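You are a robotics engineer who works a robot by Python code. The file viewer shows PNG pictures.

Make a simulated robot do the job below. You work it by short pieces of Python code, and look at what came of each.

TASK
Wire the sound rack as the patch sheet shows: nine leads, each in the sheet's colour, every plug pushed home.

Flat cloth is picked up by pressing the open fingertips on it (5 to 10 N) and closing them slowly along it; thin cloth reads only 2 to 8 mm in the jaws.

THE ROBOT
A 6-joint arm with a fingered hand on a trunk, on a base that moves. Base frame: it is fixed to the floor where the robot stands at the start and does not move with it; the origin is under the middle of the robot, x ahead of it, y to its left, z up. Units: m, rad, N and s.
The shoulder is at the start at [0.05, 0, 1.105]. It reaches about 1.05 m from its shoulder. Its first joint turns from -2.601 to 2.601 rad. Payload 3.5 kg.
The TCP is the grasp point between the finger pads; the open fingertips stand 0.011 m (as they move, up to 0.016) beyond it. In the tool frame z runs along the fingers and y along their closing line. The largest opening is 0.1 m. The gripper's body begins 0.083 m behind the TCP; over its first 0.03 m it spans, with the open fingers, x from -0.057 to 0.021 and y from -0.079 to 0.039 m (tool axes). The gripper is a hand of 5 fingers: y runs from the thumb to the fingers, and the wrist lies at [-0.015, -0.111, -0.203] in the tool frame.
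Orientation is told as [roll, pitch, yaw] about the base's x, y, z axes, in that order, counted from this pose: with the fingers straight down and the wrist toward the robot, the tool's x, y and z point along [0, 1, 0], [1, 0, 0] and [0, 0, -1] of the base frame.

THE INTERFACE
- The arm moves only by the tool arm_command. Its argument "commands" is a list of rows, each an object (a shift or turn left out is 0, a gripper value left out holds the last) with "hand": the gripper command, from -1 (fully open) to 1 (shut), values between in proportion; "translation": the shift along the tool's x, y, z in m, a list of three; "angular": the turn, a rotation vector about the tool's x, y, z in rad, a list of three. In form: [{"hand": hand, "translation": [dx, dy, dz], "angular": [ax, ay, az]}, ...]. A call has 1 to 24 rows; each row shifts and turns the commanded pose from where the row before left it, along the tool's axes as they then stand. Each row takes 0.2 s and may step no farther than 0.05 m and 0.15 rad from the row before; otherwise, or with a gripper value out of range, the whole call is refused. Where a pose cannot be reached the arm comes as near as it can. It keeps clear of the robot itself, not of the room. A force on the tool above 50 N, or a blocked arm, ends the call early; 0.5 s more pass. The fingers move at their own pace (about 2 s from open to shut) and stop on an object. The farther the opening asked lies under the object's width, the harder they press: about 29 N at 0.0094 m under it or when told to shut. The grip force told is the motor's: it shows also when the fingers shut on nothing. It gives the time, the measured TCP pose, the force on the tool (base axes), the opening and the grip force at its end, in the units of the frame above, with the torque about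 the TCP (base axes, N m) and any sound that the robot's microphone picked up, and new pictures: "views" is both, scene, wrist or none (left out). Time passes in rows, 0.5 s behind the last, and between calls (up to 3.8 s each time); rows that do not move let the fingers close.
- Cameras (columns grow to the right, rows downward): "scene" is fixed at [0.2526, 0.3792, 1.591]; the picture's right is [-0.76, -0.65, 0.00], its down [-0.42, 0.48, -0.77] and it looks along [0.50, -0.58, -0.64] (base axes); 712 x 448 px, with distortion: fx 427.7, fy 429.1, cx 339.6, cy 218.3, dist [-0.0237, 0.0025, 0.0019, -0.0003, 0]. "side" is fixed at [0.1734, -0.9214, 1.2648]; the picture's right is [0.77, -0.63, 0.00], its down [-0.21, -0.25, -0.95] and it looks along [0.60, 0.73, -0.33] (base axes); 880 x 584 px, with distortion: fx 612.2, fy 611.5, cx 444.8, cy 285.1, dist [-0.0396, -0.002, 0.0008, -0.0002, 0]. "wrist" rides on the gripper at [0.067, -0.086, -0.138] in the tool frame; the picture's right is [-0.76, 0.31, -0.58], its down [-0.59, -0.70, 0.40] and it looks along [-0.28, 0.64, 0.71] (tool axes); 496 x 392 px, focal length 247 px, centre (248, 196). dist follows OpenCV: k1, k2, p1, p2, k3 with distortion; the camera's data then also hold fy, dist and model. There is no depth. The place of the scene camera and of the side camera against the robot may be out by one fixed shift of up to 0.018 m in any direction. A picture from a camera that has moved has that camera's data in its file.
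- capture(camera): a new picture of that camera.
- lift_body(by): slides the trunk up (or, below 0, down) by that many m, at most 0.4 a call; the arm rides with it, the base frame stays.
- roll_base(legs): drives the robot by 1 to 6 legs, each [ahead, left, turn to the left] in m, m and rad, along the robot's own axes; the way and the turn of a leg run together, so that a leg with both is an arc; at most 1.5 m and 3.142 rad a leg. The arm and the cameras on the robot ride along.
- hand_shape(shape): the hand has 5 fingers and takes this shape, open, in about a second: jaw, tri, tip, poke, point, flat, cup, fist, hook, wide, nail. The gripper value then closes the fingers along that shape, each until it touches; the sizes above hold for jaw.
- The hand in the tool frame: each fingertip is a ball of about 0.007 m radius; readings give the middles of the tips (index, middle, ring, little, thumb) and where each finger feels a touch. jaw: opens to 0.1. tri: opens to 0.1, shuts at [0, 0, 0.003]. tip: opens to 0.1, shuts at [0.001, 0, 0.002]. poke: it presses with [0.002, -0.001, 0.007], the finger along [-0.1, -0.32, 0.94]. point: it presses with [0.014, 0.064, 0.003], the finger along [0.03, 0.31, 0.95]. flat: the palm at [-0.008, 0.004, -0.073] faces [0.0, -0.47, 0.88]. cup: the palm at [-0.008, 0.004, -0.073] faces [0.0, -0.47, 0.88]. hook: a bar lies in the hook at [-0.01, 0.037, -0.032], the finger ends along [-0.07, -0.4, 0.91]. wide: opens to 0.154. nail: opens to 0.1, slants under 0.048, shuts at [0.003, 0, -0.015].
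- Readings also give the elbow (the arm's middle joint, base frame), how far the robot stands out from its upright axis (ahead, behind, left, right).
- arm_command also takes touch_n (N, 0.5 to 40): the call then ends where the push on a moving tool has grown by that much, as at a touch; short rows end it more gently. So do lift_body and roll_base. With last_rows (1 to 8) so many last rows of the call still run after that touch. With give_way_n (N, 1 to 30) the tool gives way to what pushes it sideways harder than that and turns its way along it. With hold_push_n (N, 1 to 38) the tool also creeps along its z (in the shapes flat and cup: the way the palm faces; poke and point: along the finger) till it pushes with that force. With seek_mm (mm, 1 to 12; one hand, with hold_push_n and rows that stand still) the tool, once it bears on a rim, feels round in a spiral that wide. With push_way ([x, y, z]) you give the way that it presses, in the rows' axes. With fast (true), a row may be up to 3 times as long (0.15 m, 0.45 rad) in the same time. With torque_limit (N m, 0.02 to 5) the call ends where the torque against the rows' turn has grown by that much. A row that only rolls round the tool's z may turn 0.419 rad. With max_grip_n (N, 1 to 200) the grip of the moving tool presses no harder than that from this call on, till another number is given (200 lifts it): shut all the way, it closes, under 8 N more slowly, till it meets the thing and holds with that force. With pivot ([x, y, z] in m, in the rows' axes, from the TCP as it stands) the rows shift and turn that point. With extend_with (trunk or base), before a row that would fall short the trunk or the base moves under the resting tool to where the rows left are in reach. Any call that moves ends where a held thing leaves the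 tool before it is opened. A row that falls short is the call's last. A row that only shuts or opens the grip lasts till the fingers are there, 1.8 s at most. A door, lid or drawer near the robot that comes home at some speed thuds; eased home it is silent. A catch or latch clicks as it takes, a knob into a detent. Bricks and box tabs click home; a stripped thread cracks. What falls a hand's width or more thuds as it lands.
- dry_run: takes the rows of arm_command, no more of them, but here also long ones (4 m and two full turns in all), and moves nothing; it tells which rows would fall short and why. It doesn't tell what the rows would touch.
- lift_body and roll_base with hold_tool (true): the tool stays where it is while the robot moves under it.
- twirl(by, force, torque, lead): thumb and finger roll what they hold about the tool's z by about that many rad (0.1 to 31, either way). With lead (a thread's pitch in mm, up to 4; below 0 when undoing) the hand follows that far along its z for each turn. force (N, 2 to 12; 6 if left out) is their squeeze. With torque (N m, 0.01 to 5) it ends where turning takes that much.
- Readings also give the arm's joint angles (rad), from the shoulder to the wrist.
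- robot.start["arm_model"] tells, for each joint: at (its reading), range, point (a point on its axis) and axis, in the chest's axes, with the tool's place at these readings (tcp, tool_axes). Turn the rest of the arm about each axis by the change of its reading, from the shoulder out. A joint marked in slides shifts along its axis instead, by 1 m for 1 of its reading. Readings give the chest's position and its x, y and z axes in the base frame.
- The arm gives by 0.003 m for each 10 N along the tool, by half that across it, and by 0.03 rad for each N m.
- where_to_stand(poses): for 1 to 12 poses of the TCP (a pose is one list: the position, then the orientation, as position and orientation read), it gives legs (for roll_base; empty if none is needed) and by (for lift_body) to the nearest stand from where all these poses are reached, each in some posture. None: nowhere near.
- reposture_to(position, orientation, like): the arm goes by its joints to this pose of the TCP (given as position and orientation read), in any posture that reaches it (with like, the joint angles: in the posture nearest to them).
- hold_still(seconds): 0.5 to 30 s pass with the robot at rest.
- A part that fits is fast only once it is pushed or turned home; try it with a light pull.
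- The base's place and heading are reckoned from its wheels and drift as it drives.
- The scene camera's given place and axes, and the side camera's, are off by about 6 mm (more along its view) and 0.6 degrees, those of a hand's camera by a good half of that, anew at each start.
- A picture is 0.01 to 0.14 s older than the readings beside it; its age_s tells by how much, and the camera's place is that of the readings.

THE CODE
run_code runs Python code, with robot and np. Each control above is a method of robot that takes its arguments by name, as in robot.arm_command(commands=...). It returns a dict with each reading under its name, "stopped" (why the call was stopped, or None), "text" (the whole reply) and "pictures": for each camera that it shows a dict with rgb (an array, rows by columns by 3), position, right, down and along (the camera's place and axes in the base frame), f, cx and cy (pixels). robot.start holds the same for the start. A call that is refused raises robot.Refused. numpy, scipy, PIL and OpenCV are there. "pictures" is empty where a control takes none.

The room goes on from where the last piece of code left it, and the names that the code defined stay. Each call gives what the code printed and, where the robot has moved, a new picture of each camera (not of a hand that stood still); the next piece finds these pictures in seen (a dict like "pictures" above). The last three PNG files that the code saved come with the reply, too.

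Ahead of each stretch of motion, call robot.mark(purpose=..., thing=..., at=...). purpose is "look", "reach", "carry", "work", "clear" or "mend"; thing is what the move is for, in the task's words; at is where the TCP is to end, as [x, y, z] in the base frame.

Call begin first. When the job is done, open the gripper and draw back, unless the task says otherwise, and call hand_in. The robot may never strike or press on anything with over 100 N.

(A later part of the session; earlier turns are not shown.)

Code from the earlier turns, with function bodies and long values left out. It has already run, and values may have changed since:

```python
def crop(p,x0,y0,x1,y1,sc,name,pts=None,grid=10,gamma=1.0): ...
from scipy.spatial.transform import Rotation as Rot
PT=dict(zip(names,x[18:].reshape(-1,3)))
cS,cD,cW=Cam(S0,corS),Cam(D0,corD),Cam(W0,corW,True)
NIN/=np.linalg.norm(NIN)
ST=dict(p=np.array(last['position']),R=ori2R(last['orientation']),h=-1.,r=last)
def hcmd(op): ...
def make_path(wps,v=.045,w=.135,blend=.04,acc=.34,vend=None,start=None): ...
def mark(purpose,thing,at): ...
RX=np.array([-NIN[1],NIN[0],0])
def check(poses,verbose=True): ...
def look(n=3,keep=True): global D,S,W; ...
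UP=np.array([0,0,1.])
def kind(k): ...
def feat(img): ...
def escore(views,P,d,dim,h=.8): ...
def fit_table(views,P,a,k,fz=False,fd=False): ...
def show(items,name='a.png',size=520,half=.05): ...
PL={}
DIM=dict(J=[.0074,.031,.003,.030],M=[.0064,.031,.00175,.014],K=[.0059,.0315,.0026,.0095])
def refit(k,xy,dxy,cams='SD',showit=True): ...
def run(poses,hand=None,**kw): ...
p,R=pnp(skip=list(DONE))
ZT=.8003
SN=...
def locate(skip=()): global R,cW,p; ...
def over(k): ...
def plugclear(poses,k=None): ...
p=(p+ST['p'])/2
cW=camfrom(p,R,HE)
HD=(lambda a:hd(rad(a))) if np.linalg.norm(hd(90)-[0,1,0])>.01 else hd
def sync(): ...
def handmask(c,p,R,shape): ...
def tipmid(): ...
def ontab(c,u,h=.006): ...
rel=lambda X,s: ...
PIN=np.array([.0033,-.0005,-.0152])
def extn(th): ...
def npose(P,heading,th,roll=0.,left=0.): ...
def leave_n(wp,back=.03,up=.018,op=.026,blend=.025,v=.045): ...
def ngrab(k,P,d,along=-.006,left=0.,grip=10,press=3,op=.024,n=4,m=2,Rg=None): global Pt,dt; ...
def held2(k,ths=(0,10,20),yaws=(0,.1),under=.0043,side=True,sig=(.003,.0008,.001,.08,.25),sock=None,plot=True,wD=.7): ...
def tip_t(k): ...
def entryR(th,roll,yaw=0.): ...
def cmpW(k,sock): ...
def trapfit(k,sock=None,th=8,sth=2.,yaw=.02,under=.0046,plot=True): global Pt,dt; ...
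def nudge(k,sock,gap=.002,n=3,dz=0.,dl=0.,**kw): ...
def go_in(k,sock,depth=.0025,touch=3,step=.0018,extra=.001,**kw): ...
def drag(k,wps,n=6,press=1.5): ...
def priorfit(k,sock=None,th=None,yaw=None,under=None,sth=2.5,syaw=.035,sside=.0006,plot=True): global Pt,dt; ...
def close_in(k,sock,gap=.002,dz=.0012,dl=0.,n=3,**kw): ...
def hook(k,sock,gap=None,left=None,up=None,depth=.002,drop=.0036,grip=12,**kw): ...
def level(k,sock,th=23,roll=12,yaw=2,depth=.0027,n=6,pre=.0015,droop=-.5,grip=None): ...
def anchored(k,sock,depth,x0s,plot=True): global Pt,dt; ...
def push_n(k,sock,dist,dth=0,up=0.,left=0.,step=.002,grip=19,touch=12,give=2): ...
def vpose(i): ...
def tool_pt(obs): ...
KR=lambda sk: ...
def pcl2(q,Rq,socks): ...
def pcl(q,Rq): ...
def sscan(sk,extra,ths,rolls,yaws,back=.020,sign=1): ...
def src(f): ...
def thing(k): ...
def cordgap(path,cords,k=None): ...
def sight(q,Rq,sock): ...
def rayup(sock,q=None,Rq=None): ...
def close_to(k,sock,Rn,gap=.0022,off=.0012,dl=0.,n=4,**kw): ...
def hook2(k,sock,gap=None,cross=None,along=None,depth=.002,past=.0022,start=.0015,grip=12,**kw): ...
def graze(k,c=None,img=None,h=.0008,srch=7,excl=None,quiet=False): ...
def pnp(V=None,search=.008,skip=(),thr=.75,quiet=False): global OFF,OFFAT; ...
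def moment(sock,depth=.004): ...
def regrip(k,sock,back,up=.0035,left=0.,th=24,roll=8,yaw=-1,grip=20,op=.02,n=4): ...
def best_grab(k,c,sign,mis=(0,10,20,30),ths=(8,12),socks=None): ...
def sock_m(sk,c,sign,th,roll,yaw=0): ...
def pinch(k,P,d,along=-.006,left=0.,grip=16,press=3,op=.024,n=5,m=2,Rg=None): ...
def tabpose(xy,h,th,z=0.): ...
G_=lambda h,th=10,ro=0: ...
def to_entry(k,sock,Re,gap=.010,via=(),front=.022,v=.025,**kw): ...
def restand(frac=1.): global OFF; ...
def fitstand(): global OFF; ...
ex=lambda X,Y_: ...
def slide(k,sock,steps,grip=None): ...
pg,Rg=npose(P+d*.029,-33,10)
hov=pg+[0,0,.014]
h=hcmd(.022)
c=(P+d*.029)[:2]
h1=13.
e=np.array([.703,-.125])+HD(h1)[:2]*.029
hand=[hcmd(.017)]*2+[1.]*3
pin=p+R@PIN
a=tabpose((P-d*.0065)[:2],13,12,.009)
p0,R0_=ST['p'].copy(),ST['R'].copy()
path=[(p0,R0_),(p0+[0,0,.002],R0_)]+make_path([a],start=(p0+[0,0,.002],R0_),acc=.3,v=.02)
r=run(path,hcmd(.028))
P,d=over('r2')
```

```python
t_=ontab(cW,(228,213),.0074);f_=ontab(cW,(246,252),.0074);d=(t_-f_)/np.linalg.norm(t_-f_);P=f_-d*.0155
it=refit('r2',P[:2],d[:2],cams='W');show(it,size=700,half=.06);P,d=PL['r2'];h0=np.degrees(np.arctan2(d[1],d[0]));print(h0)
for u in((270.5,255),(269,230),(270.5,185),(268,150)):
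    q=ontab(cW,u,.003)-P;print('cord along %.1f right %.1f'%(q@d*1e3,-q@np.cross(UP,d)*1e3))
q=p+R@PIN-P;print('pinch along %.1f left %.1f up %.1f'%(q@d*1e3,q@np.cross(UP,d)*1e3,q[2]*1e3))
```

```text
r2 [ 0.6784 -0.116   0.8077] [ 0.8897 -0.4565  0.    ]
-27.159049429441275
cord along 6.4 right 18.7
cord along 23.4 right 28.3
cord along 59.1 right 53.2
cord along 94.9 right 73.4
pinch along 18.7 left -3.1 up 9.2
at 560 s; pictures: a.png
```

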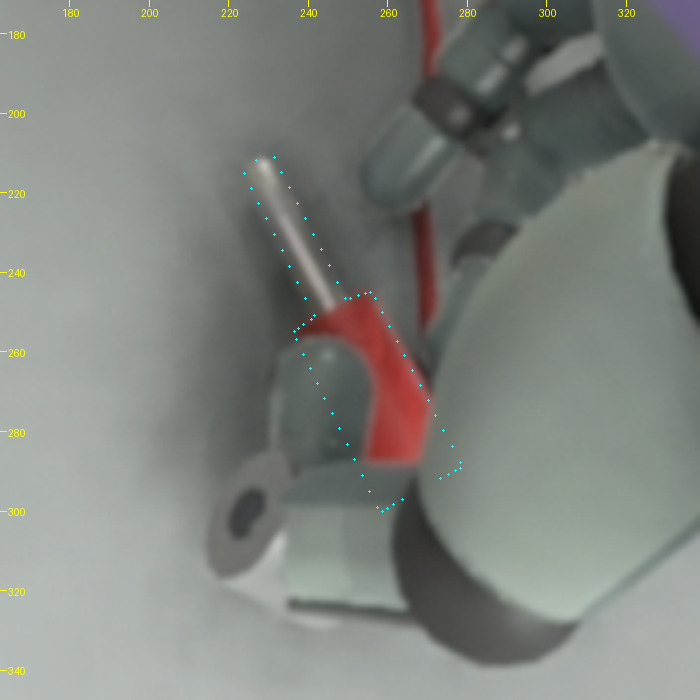

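```python
sync();tp_=lambda al,z,h=h0+2:tabpose((P+d*al)[:2],h,11,z)
path=make_path([tp_(.018,.007),tp_(.014,.0012)],w=.14,v=.02,blend=.005,acc=.4)+[tp_(.009,.0005),tp_(.003,.0003),tp_(-.002,.0003),tp_(-.005,.0003)];check(path)
mark('reach',thing('r2'),path[-1][0]);n=len(path);r=run(path,[hcmd(.028)]*3+[hcmd(.0215)]*(n-3));P,d=over('r2')
```

```text
11 rows; margin 0.097 (joint 3, row 0) max step [0.01 0.01 0.   0.02 0.04 0.1  0.09] end [-0.34  1.18  0.    0.08 -0.57 -1.56  2.52] | table 0.004 (8, 12) rack 0.191 (5, 16)
t 563.0 stop: - | p [ 0.672  -0.1153  0.7945] err [-1.5 -1.3  0.9] F [0.9, 0.5, 0.4] open 0.0219 grip 0.0
no rings; offset [0. 0. 0.]
true-cmd mm [-1.5 -1.3  0.9] mrad [-8.  2.  2.]
planned plug from pinch along/left/up mm [ 5.7  1.7 -2.3] turn 0.0
seen plug from pinch along/left/up mm [ 2.7  2.5 -2.3] turn -0.022
at 563 s; pictures: scene, wrist, side, a.png
```

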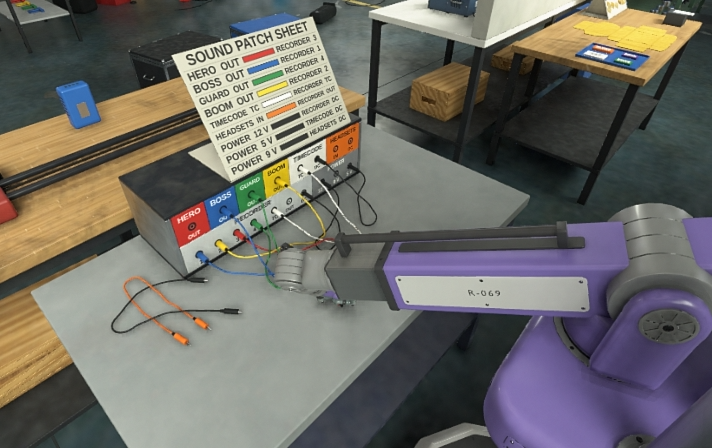

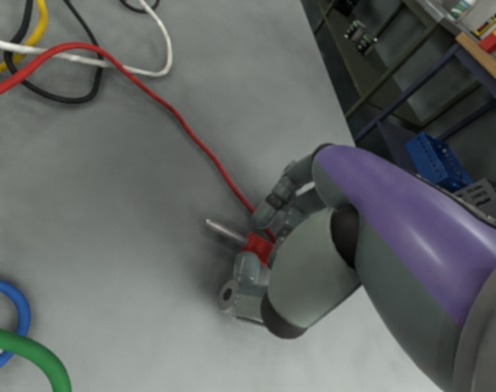

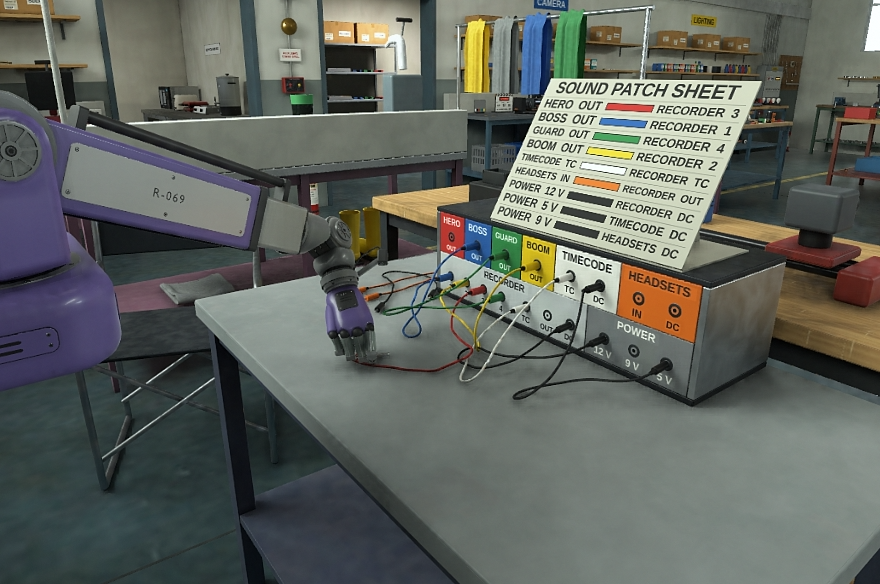

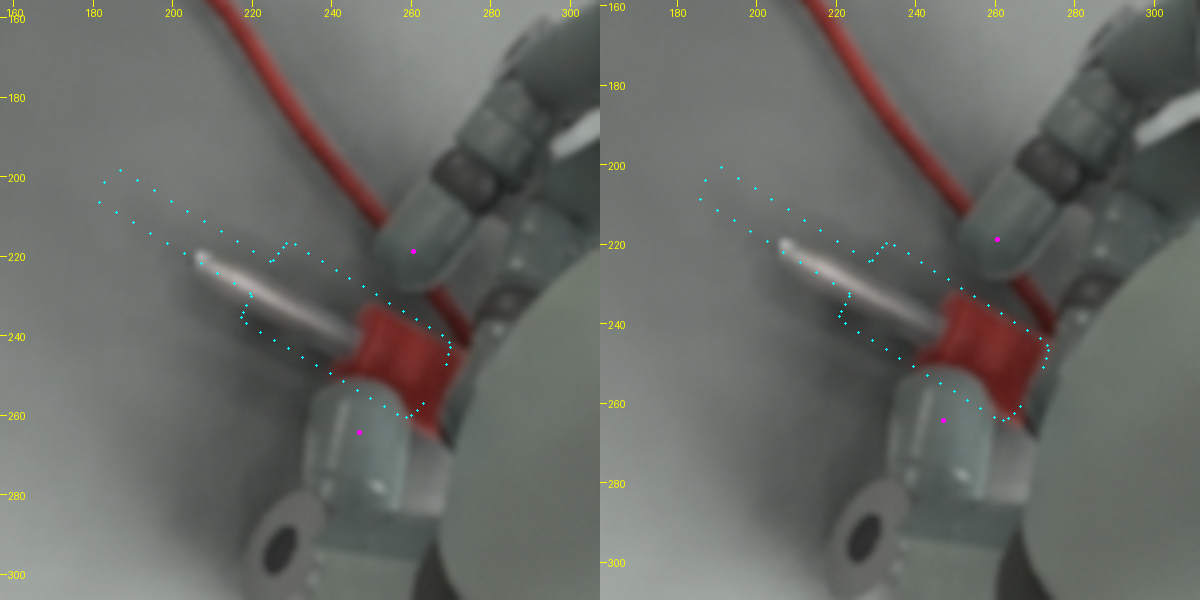

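```python
def fit_r2():
    best=None;P0,d0=PL['r2'];vs=[(cW,feat(W['f32']),1,handmask(cW,p,R,W['rgb'].shape))]
    for al in(-.018,-.012,-.006,0,.006):
        o=fit_table(vs,(P0+d0*al)[:2],np.arctan2(d0[1],d0[0]),'r2');s=escore(vs,*o,.8)
        if best is None or s>best[0]: best=(s,o)
    P,d,dm=best[1];PL['r2']=(P,d);q=p+R@PIN-P;print('pinch along %.1f left %.1f up %.1f'%(q@d*1e3,q@np.cross(UP,d)*1e3,q[2]*1e3),'heading',np.degrees(np.arctan2(d[1],d[0])))
    tp=np.array(ST['r']['fingertips'])@R.T+p;show([(cW,W['rgb'],P,d,dm,tp[[0,4]]),(cD,D['rgb'],P,d,dm,tp[[0,4]])],size=700,half=.05);return P,d
P,d=fit_r2();p0=ST['p'].copy()
path=[(p0+[0,0,.004],ST['R']),(p0+[0,0,.0065]-d*.003,ST['R']),(p0+[0,0,.0065]-d*.007,ST['R'])]
mark('reach',thing('r2'),path[-1][0]);r=run(path,hcmd(.0215));locate();P,d=fit_r2()
```

```text
pinch along -2.7 left -2.6 up 2.3 heading -28.41830005497948
t 564.0 stop: - | p [ 0.6664 -0.1113  0.8016] err [-0.9 -0.7  1.5] F [0.0, 0.1, -0.3] open 0.0222 grip 0.2
no rings; offset [0. 0. 0.]
true-cmd mm [-0.9 -0.7  1.5] mrad [-7. -0.  2.]
pinch along 4.2 left -1.6 up 9.4 heading -20.803833623588634
at 564 s; pictures: scene, wrist, side, a.png
```

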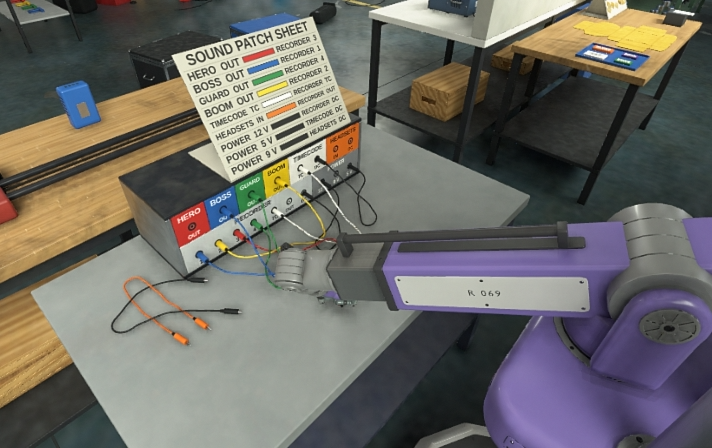

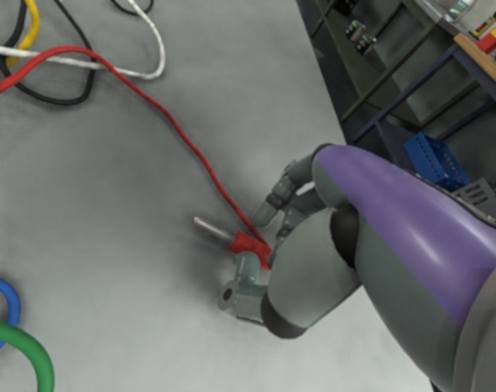

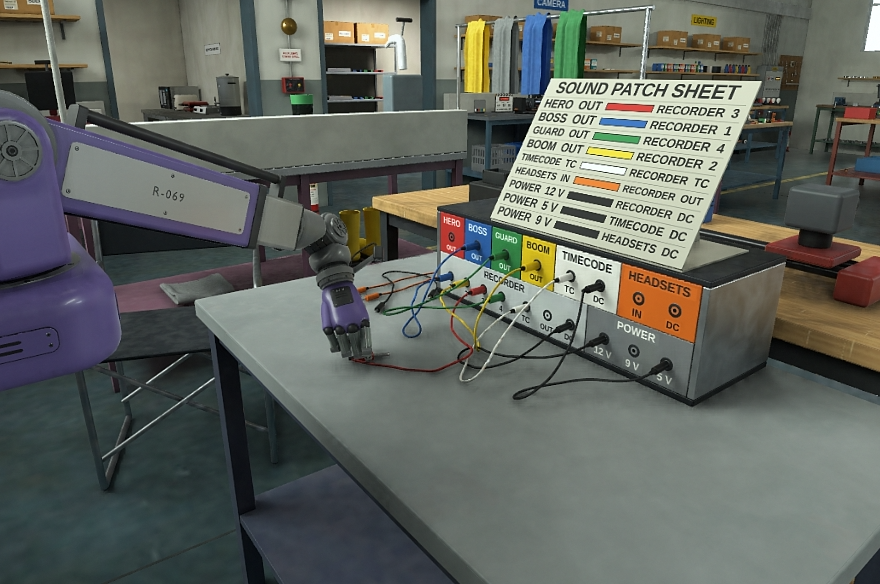

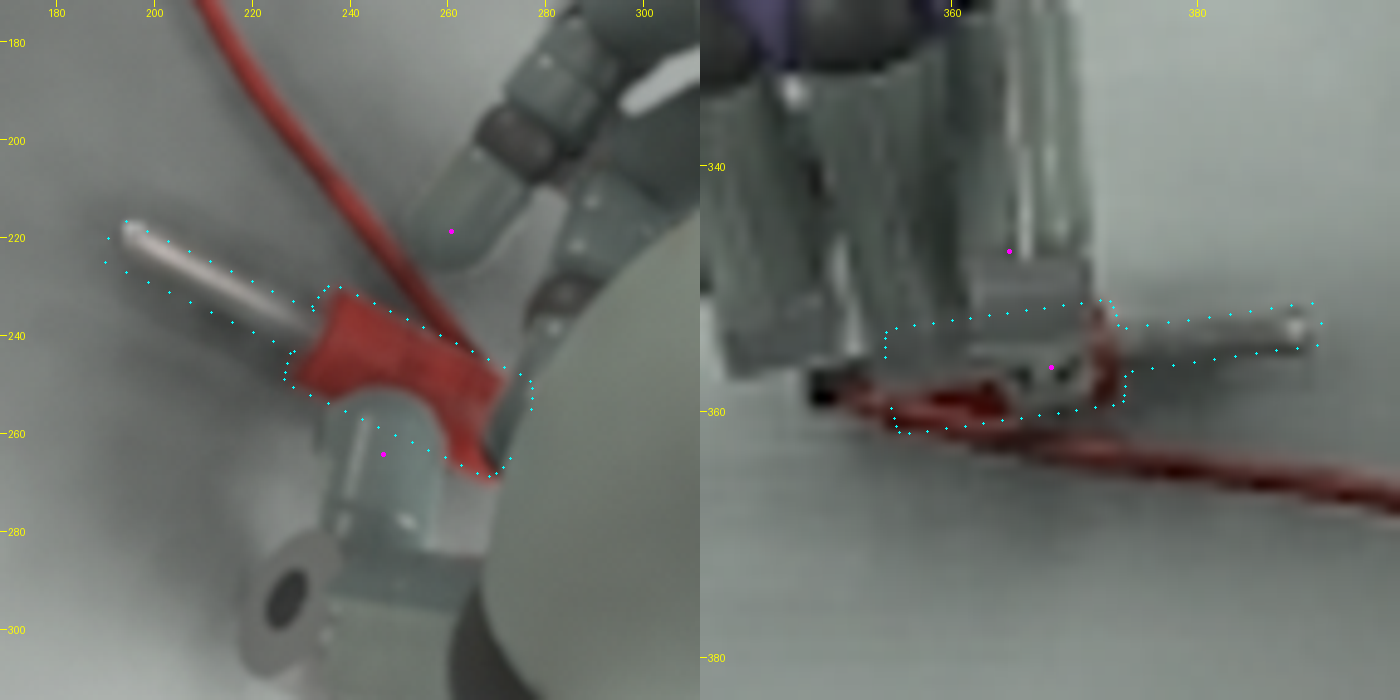

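```python
for u in((243,217),(252,228),(262,240)):
    q=ontab(cW,u,.003)-P;print('cord along %.1f right %.1f'%(q@d*1e3,-q@np.cross(UP,d)*1e3))
sync();a=tabpose((P+d*.0045)[:2],-21,11,.0075);path=[a,a]
mark('reach',thing('r2'),a[0]);r=run(path,hcmd(.0175));locate()
ngrab('r2',P,d,along=.0045,grip=16,op=.0175,n=4,Rg=G_(-21,11))
```

```text
cord along 11.9 right 23.6
cord along 2.8 right 18.4
cord along -7.1 right 12.9
t 564.8 stop: - | p [ 0.6674 -0.1097  0.8005] err [ 0.1  0.2 -0.3] F [0.0, -0.6, 0.7] open 0.0177 grip 0.0
no rings; offset [0. 0. 0.]
true-cmd mm [ 0.1  0.2 -0.3] mrad [ 4. -1. -2.]
t 567.6 stop: - | p [ 0.6672 -0.1101  0.7934] err [-0.1 -0.2  0.1] F [1.3, 0.0, 4.5] open 0.0075 grip 16.1
    mean force: [-0.29, -0.84, 3.14]
    touch: [[0.0065, 0.0072, -0.0146], -, -, -, [0.0023, -0.0056, -0.0126]]
tips [0.0077, 0.0114, -0.0149] [-0.0004, -0.0109, -0.0156]
no rings; offset [0. 0. 0.]
true-cmd mm [-0.1 -0.2  0.1] mrad [ 2.  0. -2.]
in hand [ 0.0022  0.0004 -0.0141] [ 0.965 -0.184  0.187] under the tips by 1.4 mm
tips along from centre [0.0032, -0.0007] heights [0.0092 0.0084]
at 568 s; pictures: scene, wrist, side, a.png
```

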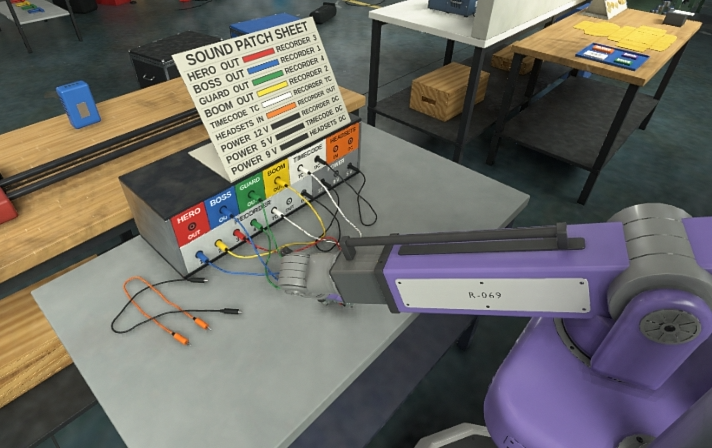

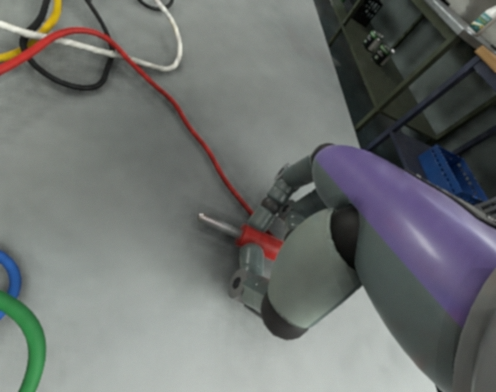

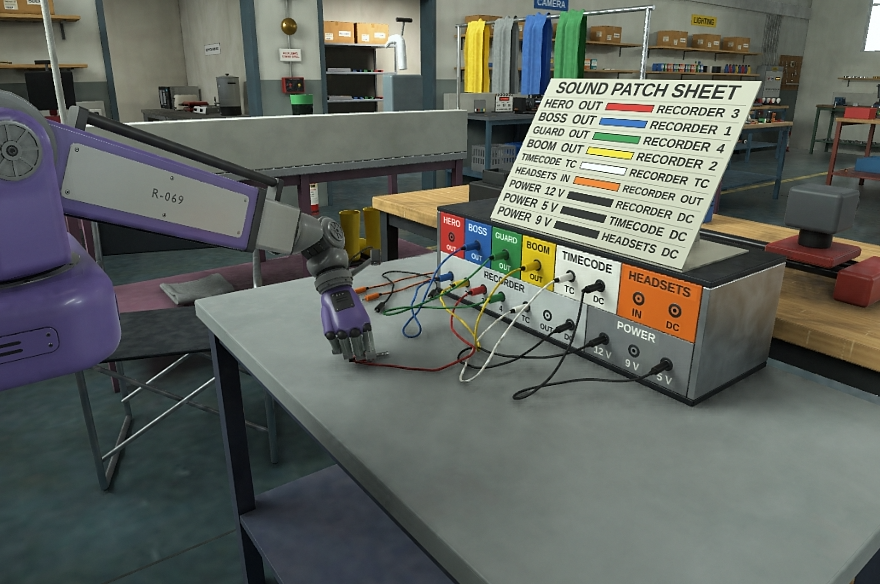

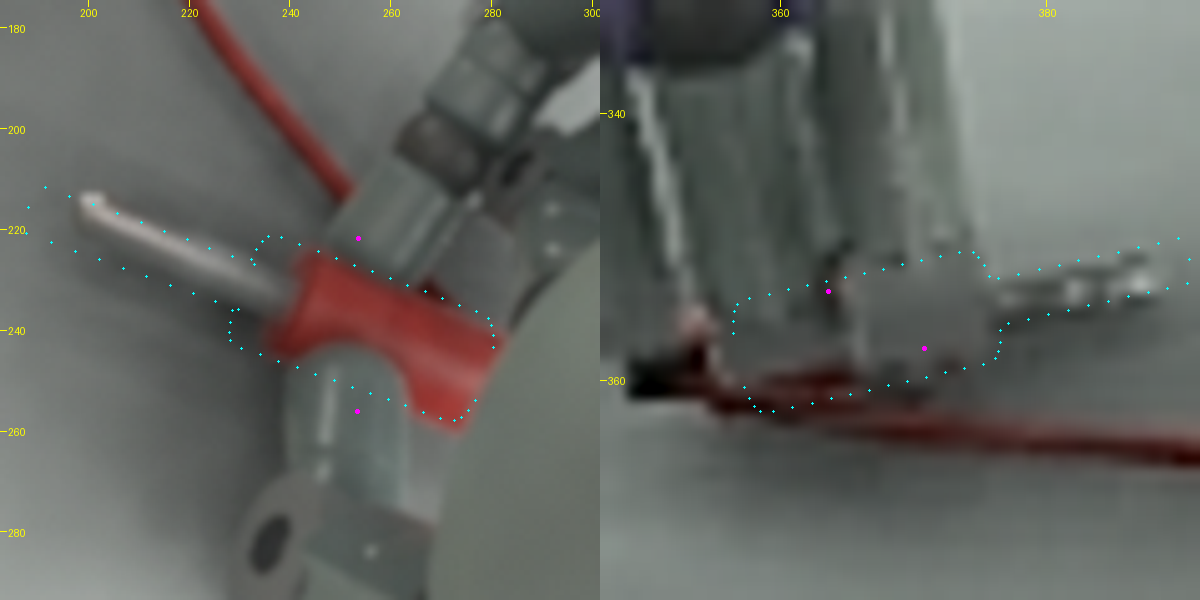

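```python
p0=ST['p'].copy();R0_=ST['R'].copy()
path=[(p0+[x,y,z],Rot.from_rotvec([0,0,a]).as_matrix()@R0_) for x,y,z,a in((0,0,.002,0),(.001,0,.006,0),(.003,.001,.013,0),(.006,.002,.022,0))]
check(path);mark('carry',thing('r2')+' to '+SN['HERO'],PT['HERO']-NIN*.05)
r=run(path,1.,max_grip_n=13);print(r['fingertips'][0],r['fingertips'][4])
robot.capture(camera='wrist');locate();dt=np.array([np.cos(.19),0,np.sin(.19)]);Pt=tipmid()-dt*.007;Pt,dt=held2('r2',ths=(8,14),yaws=(-.1,0.05),under=.002,sig=(.004,.0008,.0015,.1,.25))
```

```text
4 rows; margin 0.332 (joint 3, row 3) max step [0.   0.02 0.   0.   0.   0.01 0.01] end [-0.35  1.21  0.    0.07 -0.59 -1.55  2.46] | table 0.003 (0, 12) rack 0.217 (3, 16)
t 569.1 stop: - | p [ 0.6733 -0.1077  0.8158] err [0.2 0.4 3. ] F [0.2, 0.9, 0.3] open 0.0076 grip 13.1
    touch: [[0.0029, 0.0071, -0.0152], -, -, -, [-0.0016, -0.0074, -0.0128]]
[0.0033, 0.0097, -0.0166] [-0.0004, -0.012, -0.014]
no rings; offset [0. 0. 0.]
true-cmd mm [0.2 0.4 3. ] mrad [ 2. -1. -0.]
-4.044 along 6.1 side 1.4 under 3.8 yaw -0.171 theta_rel 17.6
-4.044 along 6.1 side 1.3 under 3.8 yaw -0.171 theta_rel 17.6
-4.044 along 6.1 side 1.4 under 3.8 yaw -0.171 theta_rel 17.6
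at 569 s; pictures: scene, wrist, side, a.png
```

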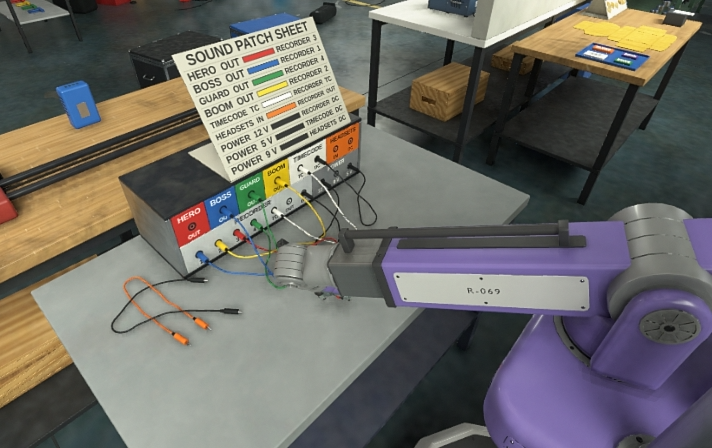

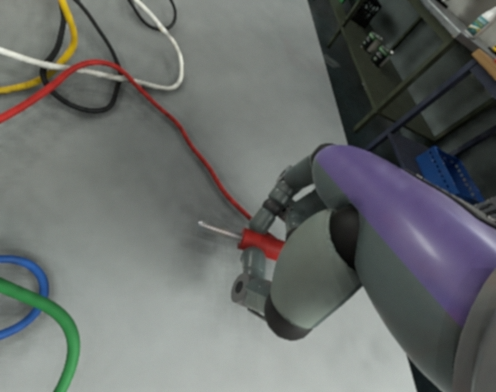

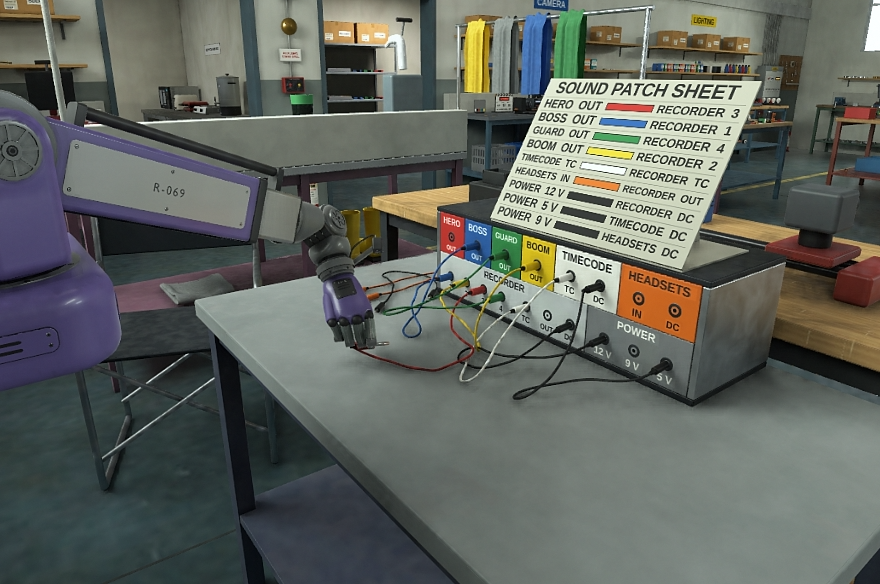

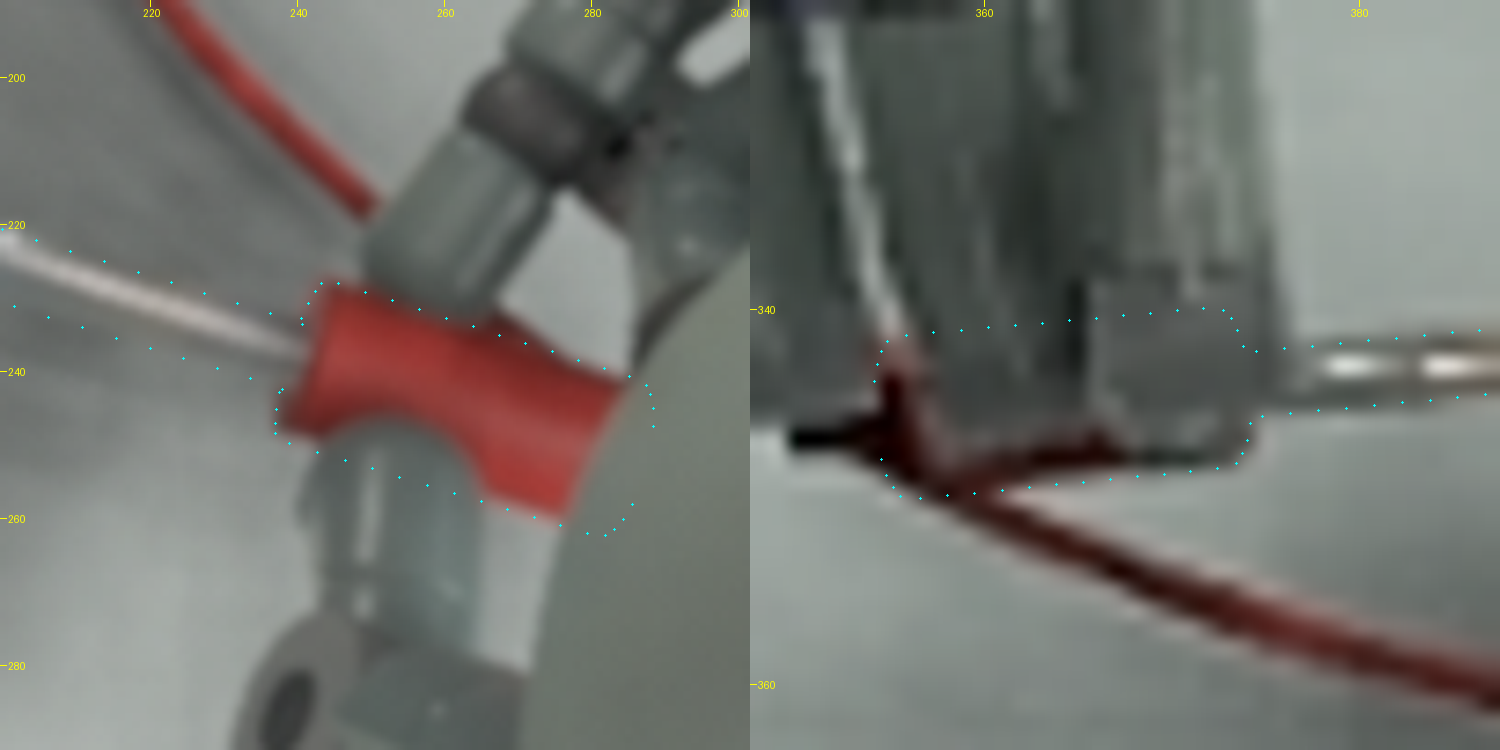

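```python
via=[(np.array([.705,-.09,.90]),G_(-20,13)),(np.array([.81,.015,.935]),G_(-18,17,3))]
path=make_path(via,v=.028,w=.11,blend=.04,acc=.22);m=check(path)
assert m[0]>.01
r=run(path,1.);print(r['fingertips'][0],r['fingertips'][4])
robot.capture(camera='wrist');locate();Pt,dt=held2('r2',ths=(8,16),yaws=(-.17,0.0),under=.0035,sig=(.004,.0008,.0012,.1,.25))
```

```text
13 rows; margin 0.300 (joint 5, row 12) max step [0.02 0.04 0.   0.02 0.01 0.03 0.02] end [-0.47  1.46  0.    0.18 -0.61 -1.71  2.44] | table 0.029 (0, 12) rack 0.147 (12, 16)
t 572.2 stop: - | p [0.8107 0.0154 0.9368] err [0.7 0.4 1.8] F [0.5, 0.1, -0.2] open 0.0074 grip 13.0
    touch: [[0.0033, 0.0072, -0.0147], -, -, -, [-0.0007, -0.0068, -0.0127]]
[0.0033, 0.0097, -0.0166] [-0.0017, -0.0123, -0.0144]
no rings; offset [0. 0. 0.]
true-cmd mm [0.7 0.4 1.8] mrad [-0.  1. -3.]
-4.028 along 5.1 side 1.4 under 3.5 yaw -0.161 theta_rel 17.9
-4.028 along 5.1 side 1.4 under 3.5 yaw -0.161 theta_rel 17.9
-4.028 along 5.1 side 1.4 under 3.5 yaw -0.161 theta_rel 17.9
at 572 s; pictures: scene, wrist, side, a.png
```

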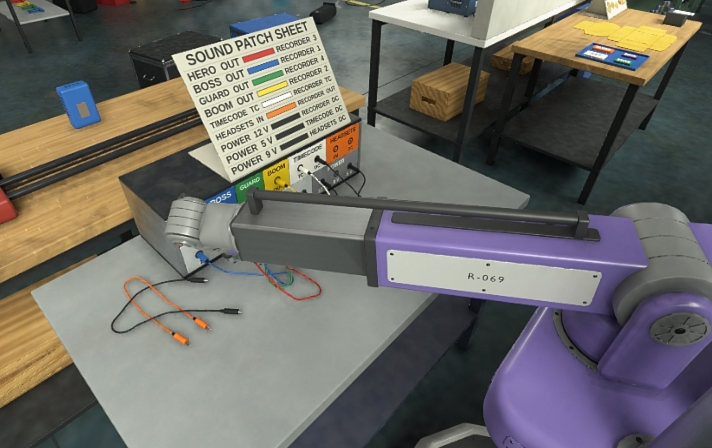

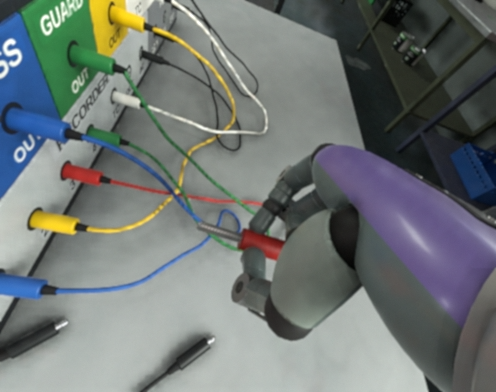

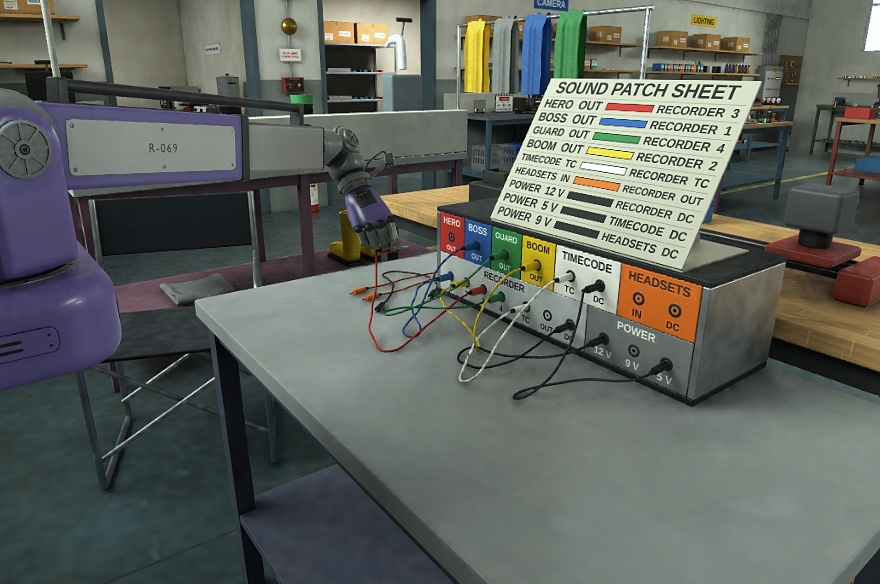

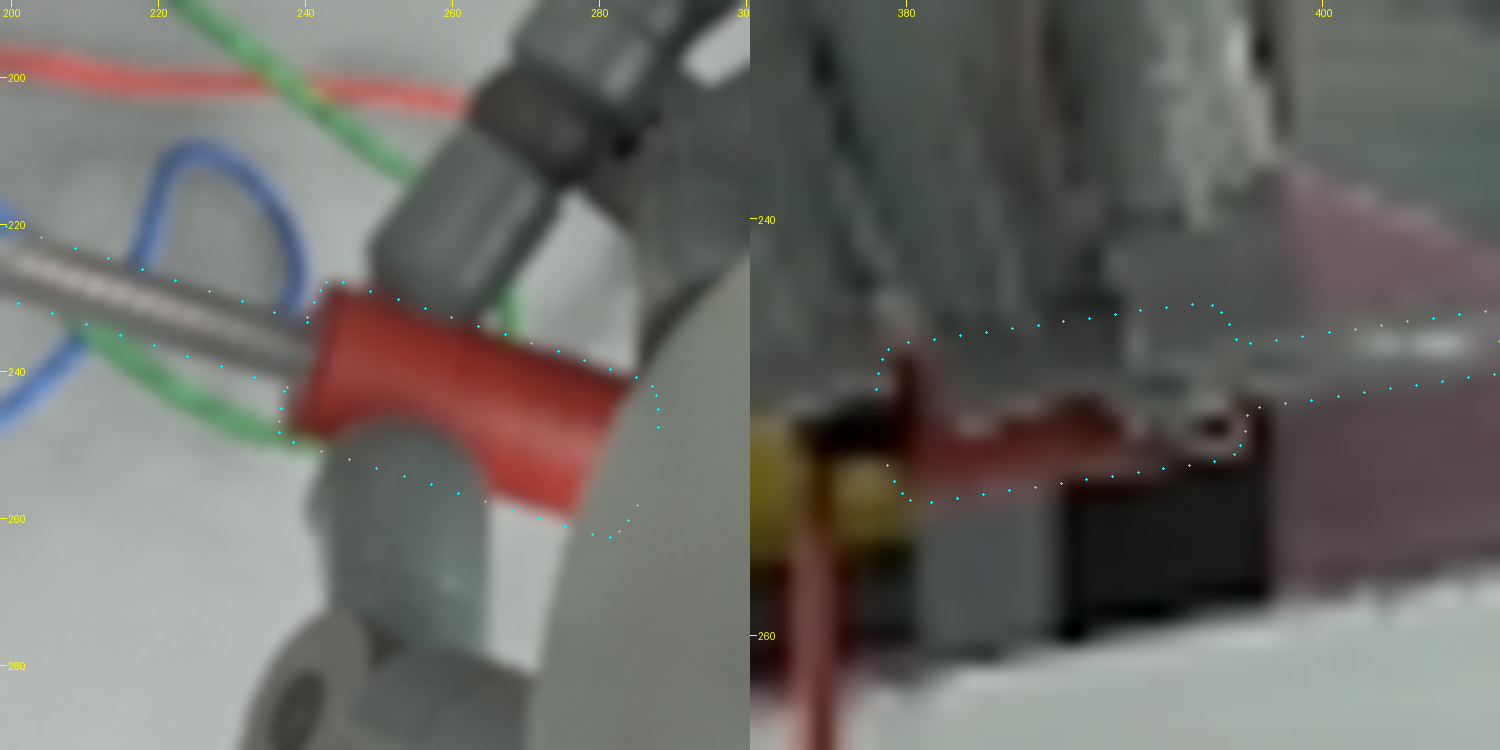

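```python
Re=entryR(22,9,-7);pe=PT['HERO']-NIN*.011+UP*.0005-Re@tip_t('r2')
path=make_path([(pe-NIN*.02,Re),(pe,Re)],v=.025,w=.10,blend=.02,acc=.22);m=check(path);plugclear(path,'r2');print((Re@dt)@RX,(Re@dt)[2])
assert m[0]>.01
mark('carry',thing('r2')+' to '+SN['HERO'],pe);r=run(path,1.);print(r['fingertips'][0],r['fingertips'][4])
robot.capture(camera='wrist');locate();Pt,dt=held2('r2',ths=(18,),yaws=(-.16,),under=.0035,sig=(.004,.0008,.001,.06,.1),sock='HERO',plot=False)
def pinview(k,sock,half=.04):
    show([(c,im['rgb'],p+R@Pt,R@dt,DIM[kind(k)],[PT[sock]]) for c,im in((cW,W),(cD,D))],size=750,half=half)
pinview('r2','HERO',.055);print('lens',rel(p+R@np.array([.067,-.086,-.138]),'HERO'))
```

```text
9 rows; margin 0.310 (joint 5, row 0) max step [0.01 0.   0.   0.01 0.   0.05 0.02] end [-0.42  1.47  0.    0.26 -0.6  -1.49  2.36] | table 0.136 (7, 7) rack 0.039 (8, 12)
gap to seated plugs 0.033, pin to rack 0.011
0.026747115074677332 0.09427177645515789
t 574.8 stop: - | p [0.9343 0.0399 0.9262] err [1.  0.2 0.5] F [0.2, 0.6, 0.1] open 0.0071 grip 12.7
    touch: [[0.0016, 0.0076, -0.0146], -, -, -, [-0.0023, -0.0071, -0.013]]
[0.0033, 0.0097, -0.0166] [-0.0026, -0.0121, -0.0138]
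pnp ['HERO'] offset [-0.9  0.4 -0.3] [ 0. -0. -0.] rms px 0.01 bad []
true-cmd mm [0.1 0.6 0.2] mrad [ 0.  1. -0.]
-4.117 along 4.6 side 1.9 under 4.1 yaw -0.171 theta_rel 25.3
tip: gap 11.2 left 1.5 up -5.5 mm; axis left 0.056 up -0.031
lens [ 28.2  60.1 150.4]
at 575 s; pictures: scene, wrist, side, a.png
```

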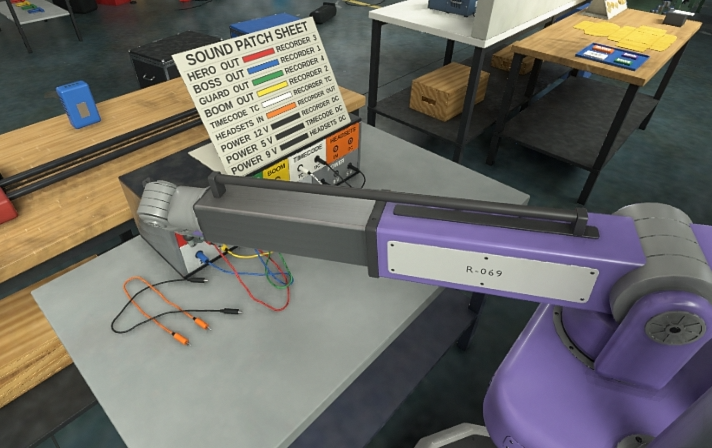

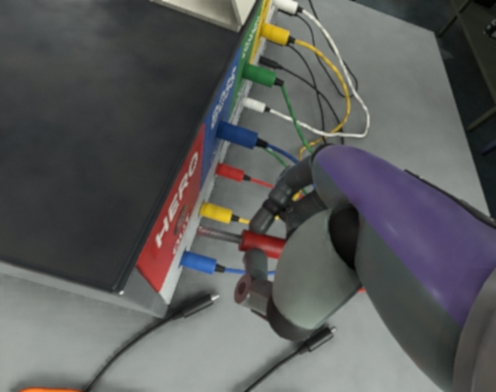

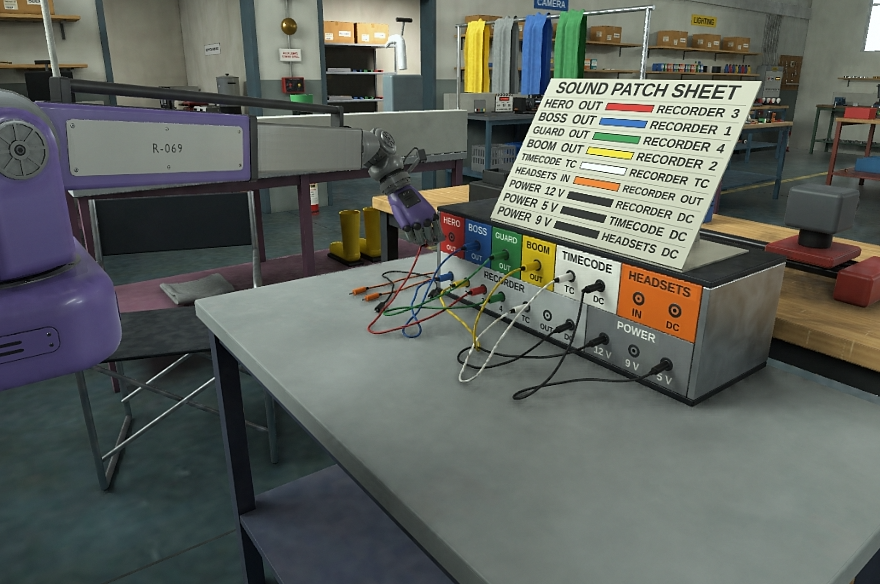

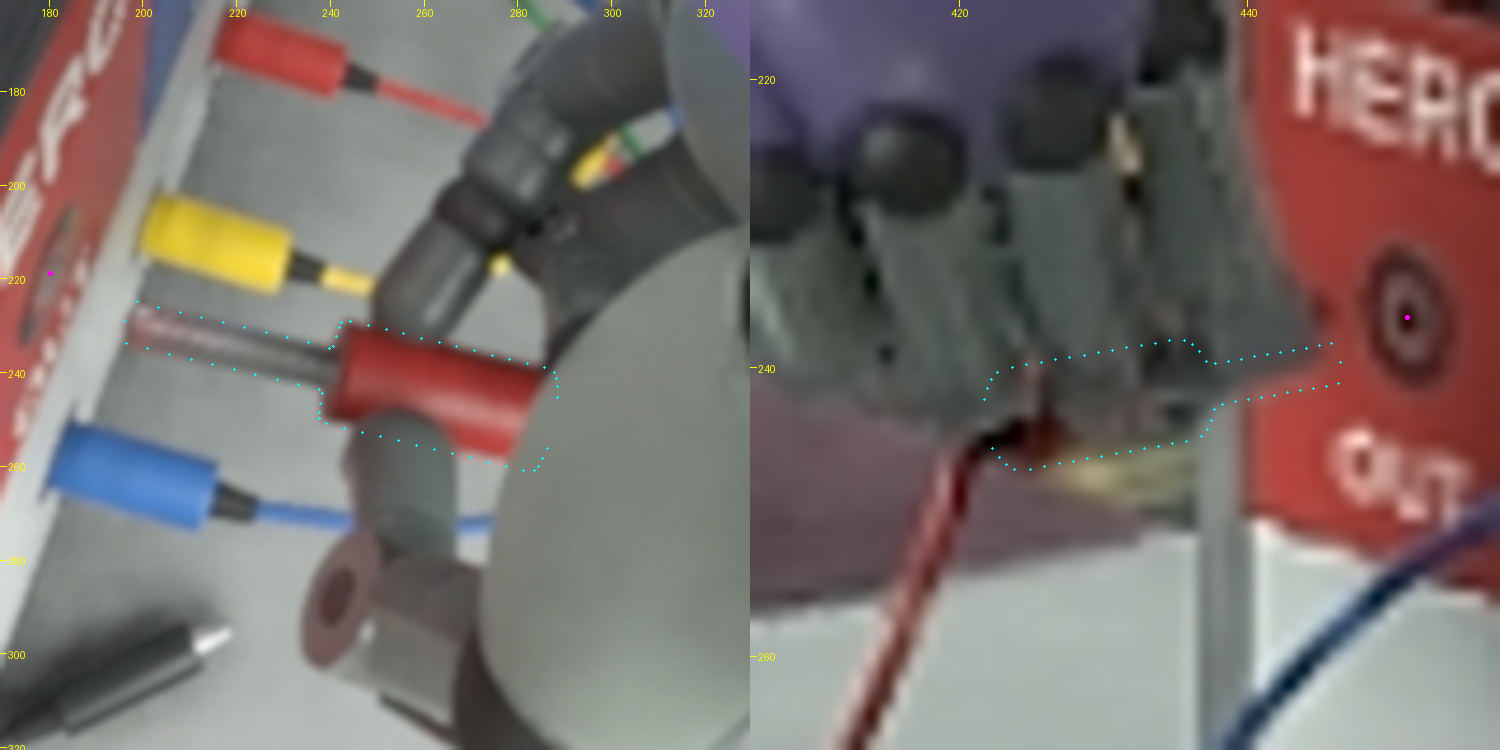

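```python
priorfit('r2','HERO',th=18,yaw=-.18,under=.0035,sth=1.2,syaw=.05,sside=.001,plot=False);pinview('r2','HERO',.055)
print(cD.proj(p+R@tip_t('r2')))
```

```text
-2.691 along 5.4 side 1.6 under 3.7 yaw -0.237 theta_rel 18.1
tip: gap 11.8 left 3.5 up 0.3 mm; axis left 0.104 up 0.101
[445.6336 236.8963]
at 575 s; pictures: a.png
```

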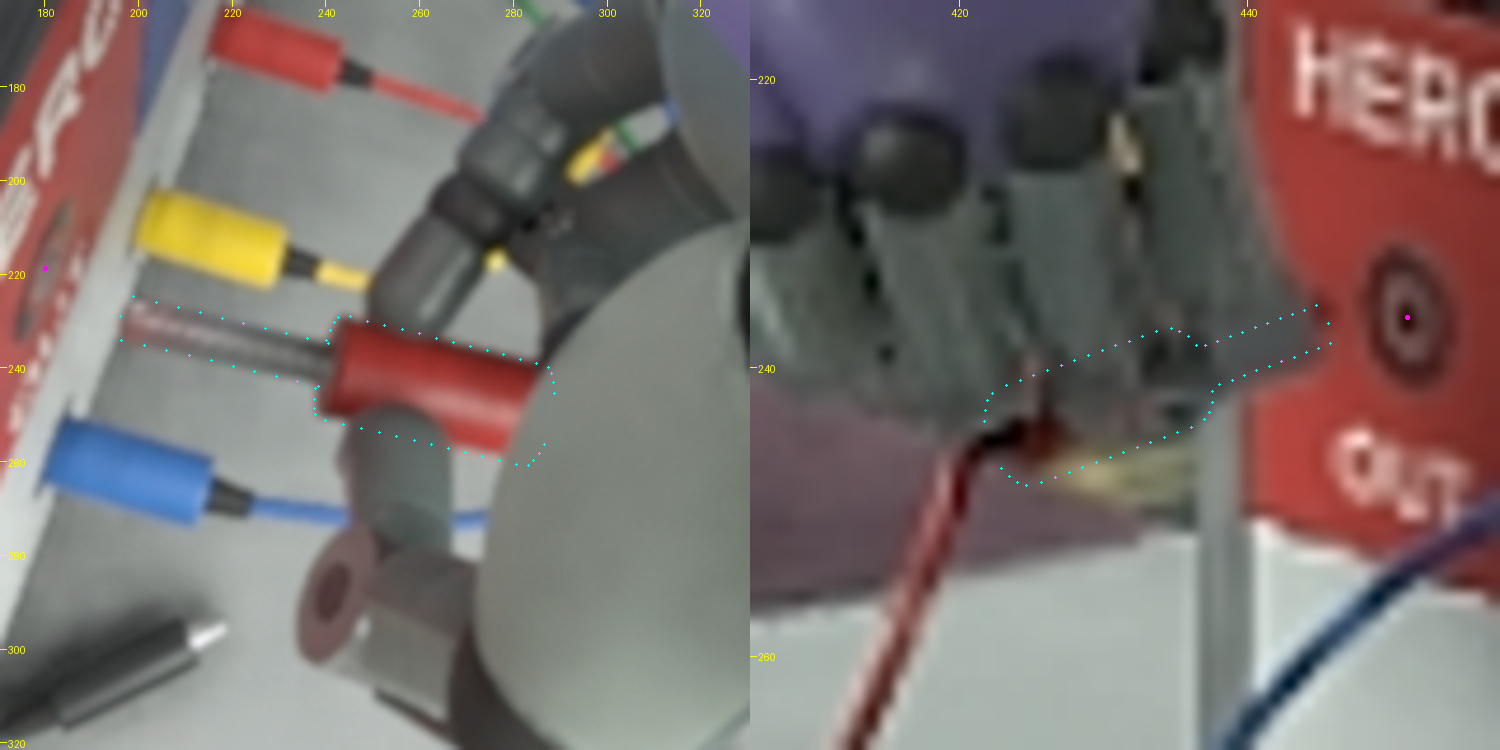

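```python
close_to('r2','HERO',entryR(22,9,-10),gap=.002,off=.0005,th=18,under=.0036,sth=1.2,syaw=.05,sside=.001,plot=False);pinview('r2','HERO',.05)
```

```text
1 rows; margin 0.287 (joint 3, row 0) max step [0.01 0.   0.   0.01 0.   0.02 0.04] end [-0.41  1.47  0.    0.27 -0.6  -1.52  2.4 ] | table 0.136 (0, 7) rack 0.028 (0, 12)
t 575.8 stop: - | p [0.9416 0.038  0.9289] err [-1.4  0.3  3. ] F [0.1, -0.1, 0.7] open 0.0071 grip 12.9
    touch: [[0.0015, 0.0068, -0.0143], -, -, -, [-0.0027, -0.0061, -0.0133]]
tips [0.0033, 0.0097, -0.0166] [-0.0026, -0.0121, -0.0138]
no rings; offset [-0.9  0.4 -0.3]
true-cmd mm [-2.3  0.7  2.7] mrad [-4.  3.  4.]
by the joints: tip: gap 4.4 left 0.4 up 2.9 mm; axis left 0.056 up 0.100
-2.728 along 5.4 side 1.6 under 3.7 yaw -0.238 theta_rel 18.0
tip: gap 4.4 left 0.4 up 3.0 mm; axis left 0.058 up 0.102
lens [ 17.9  58.2 152.9]
at 576 s; pictures: scene, wrist, side, a.png
```

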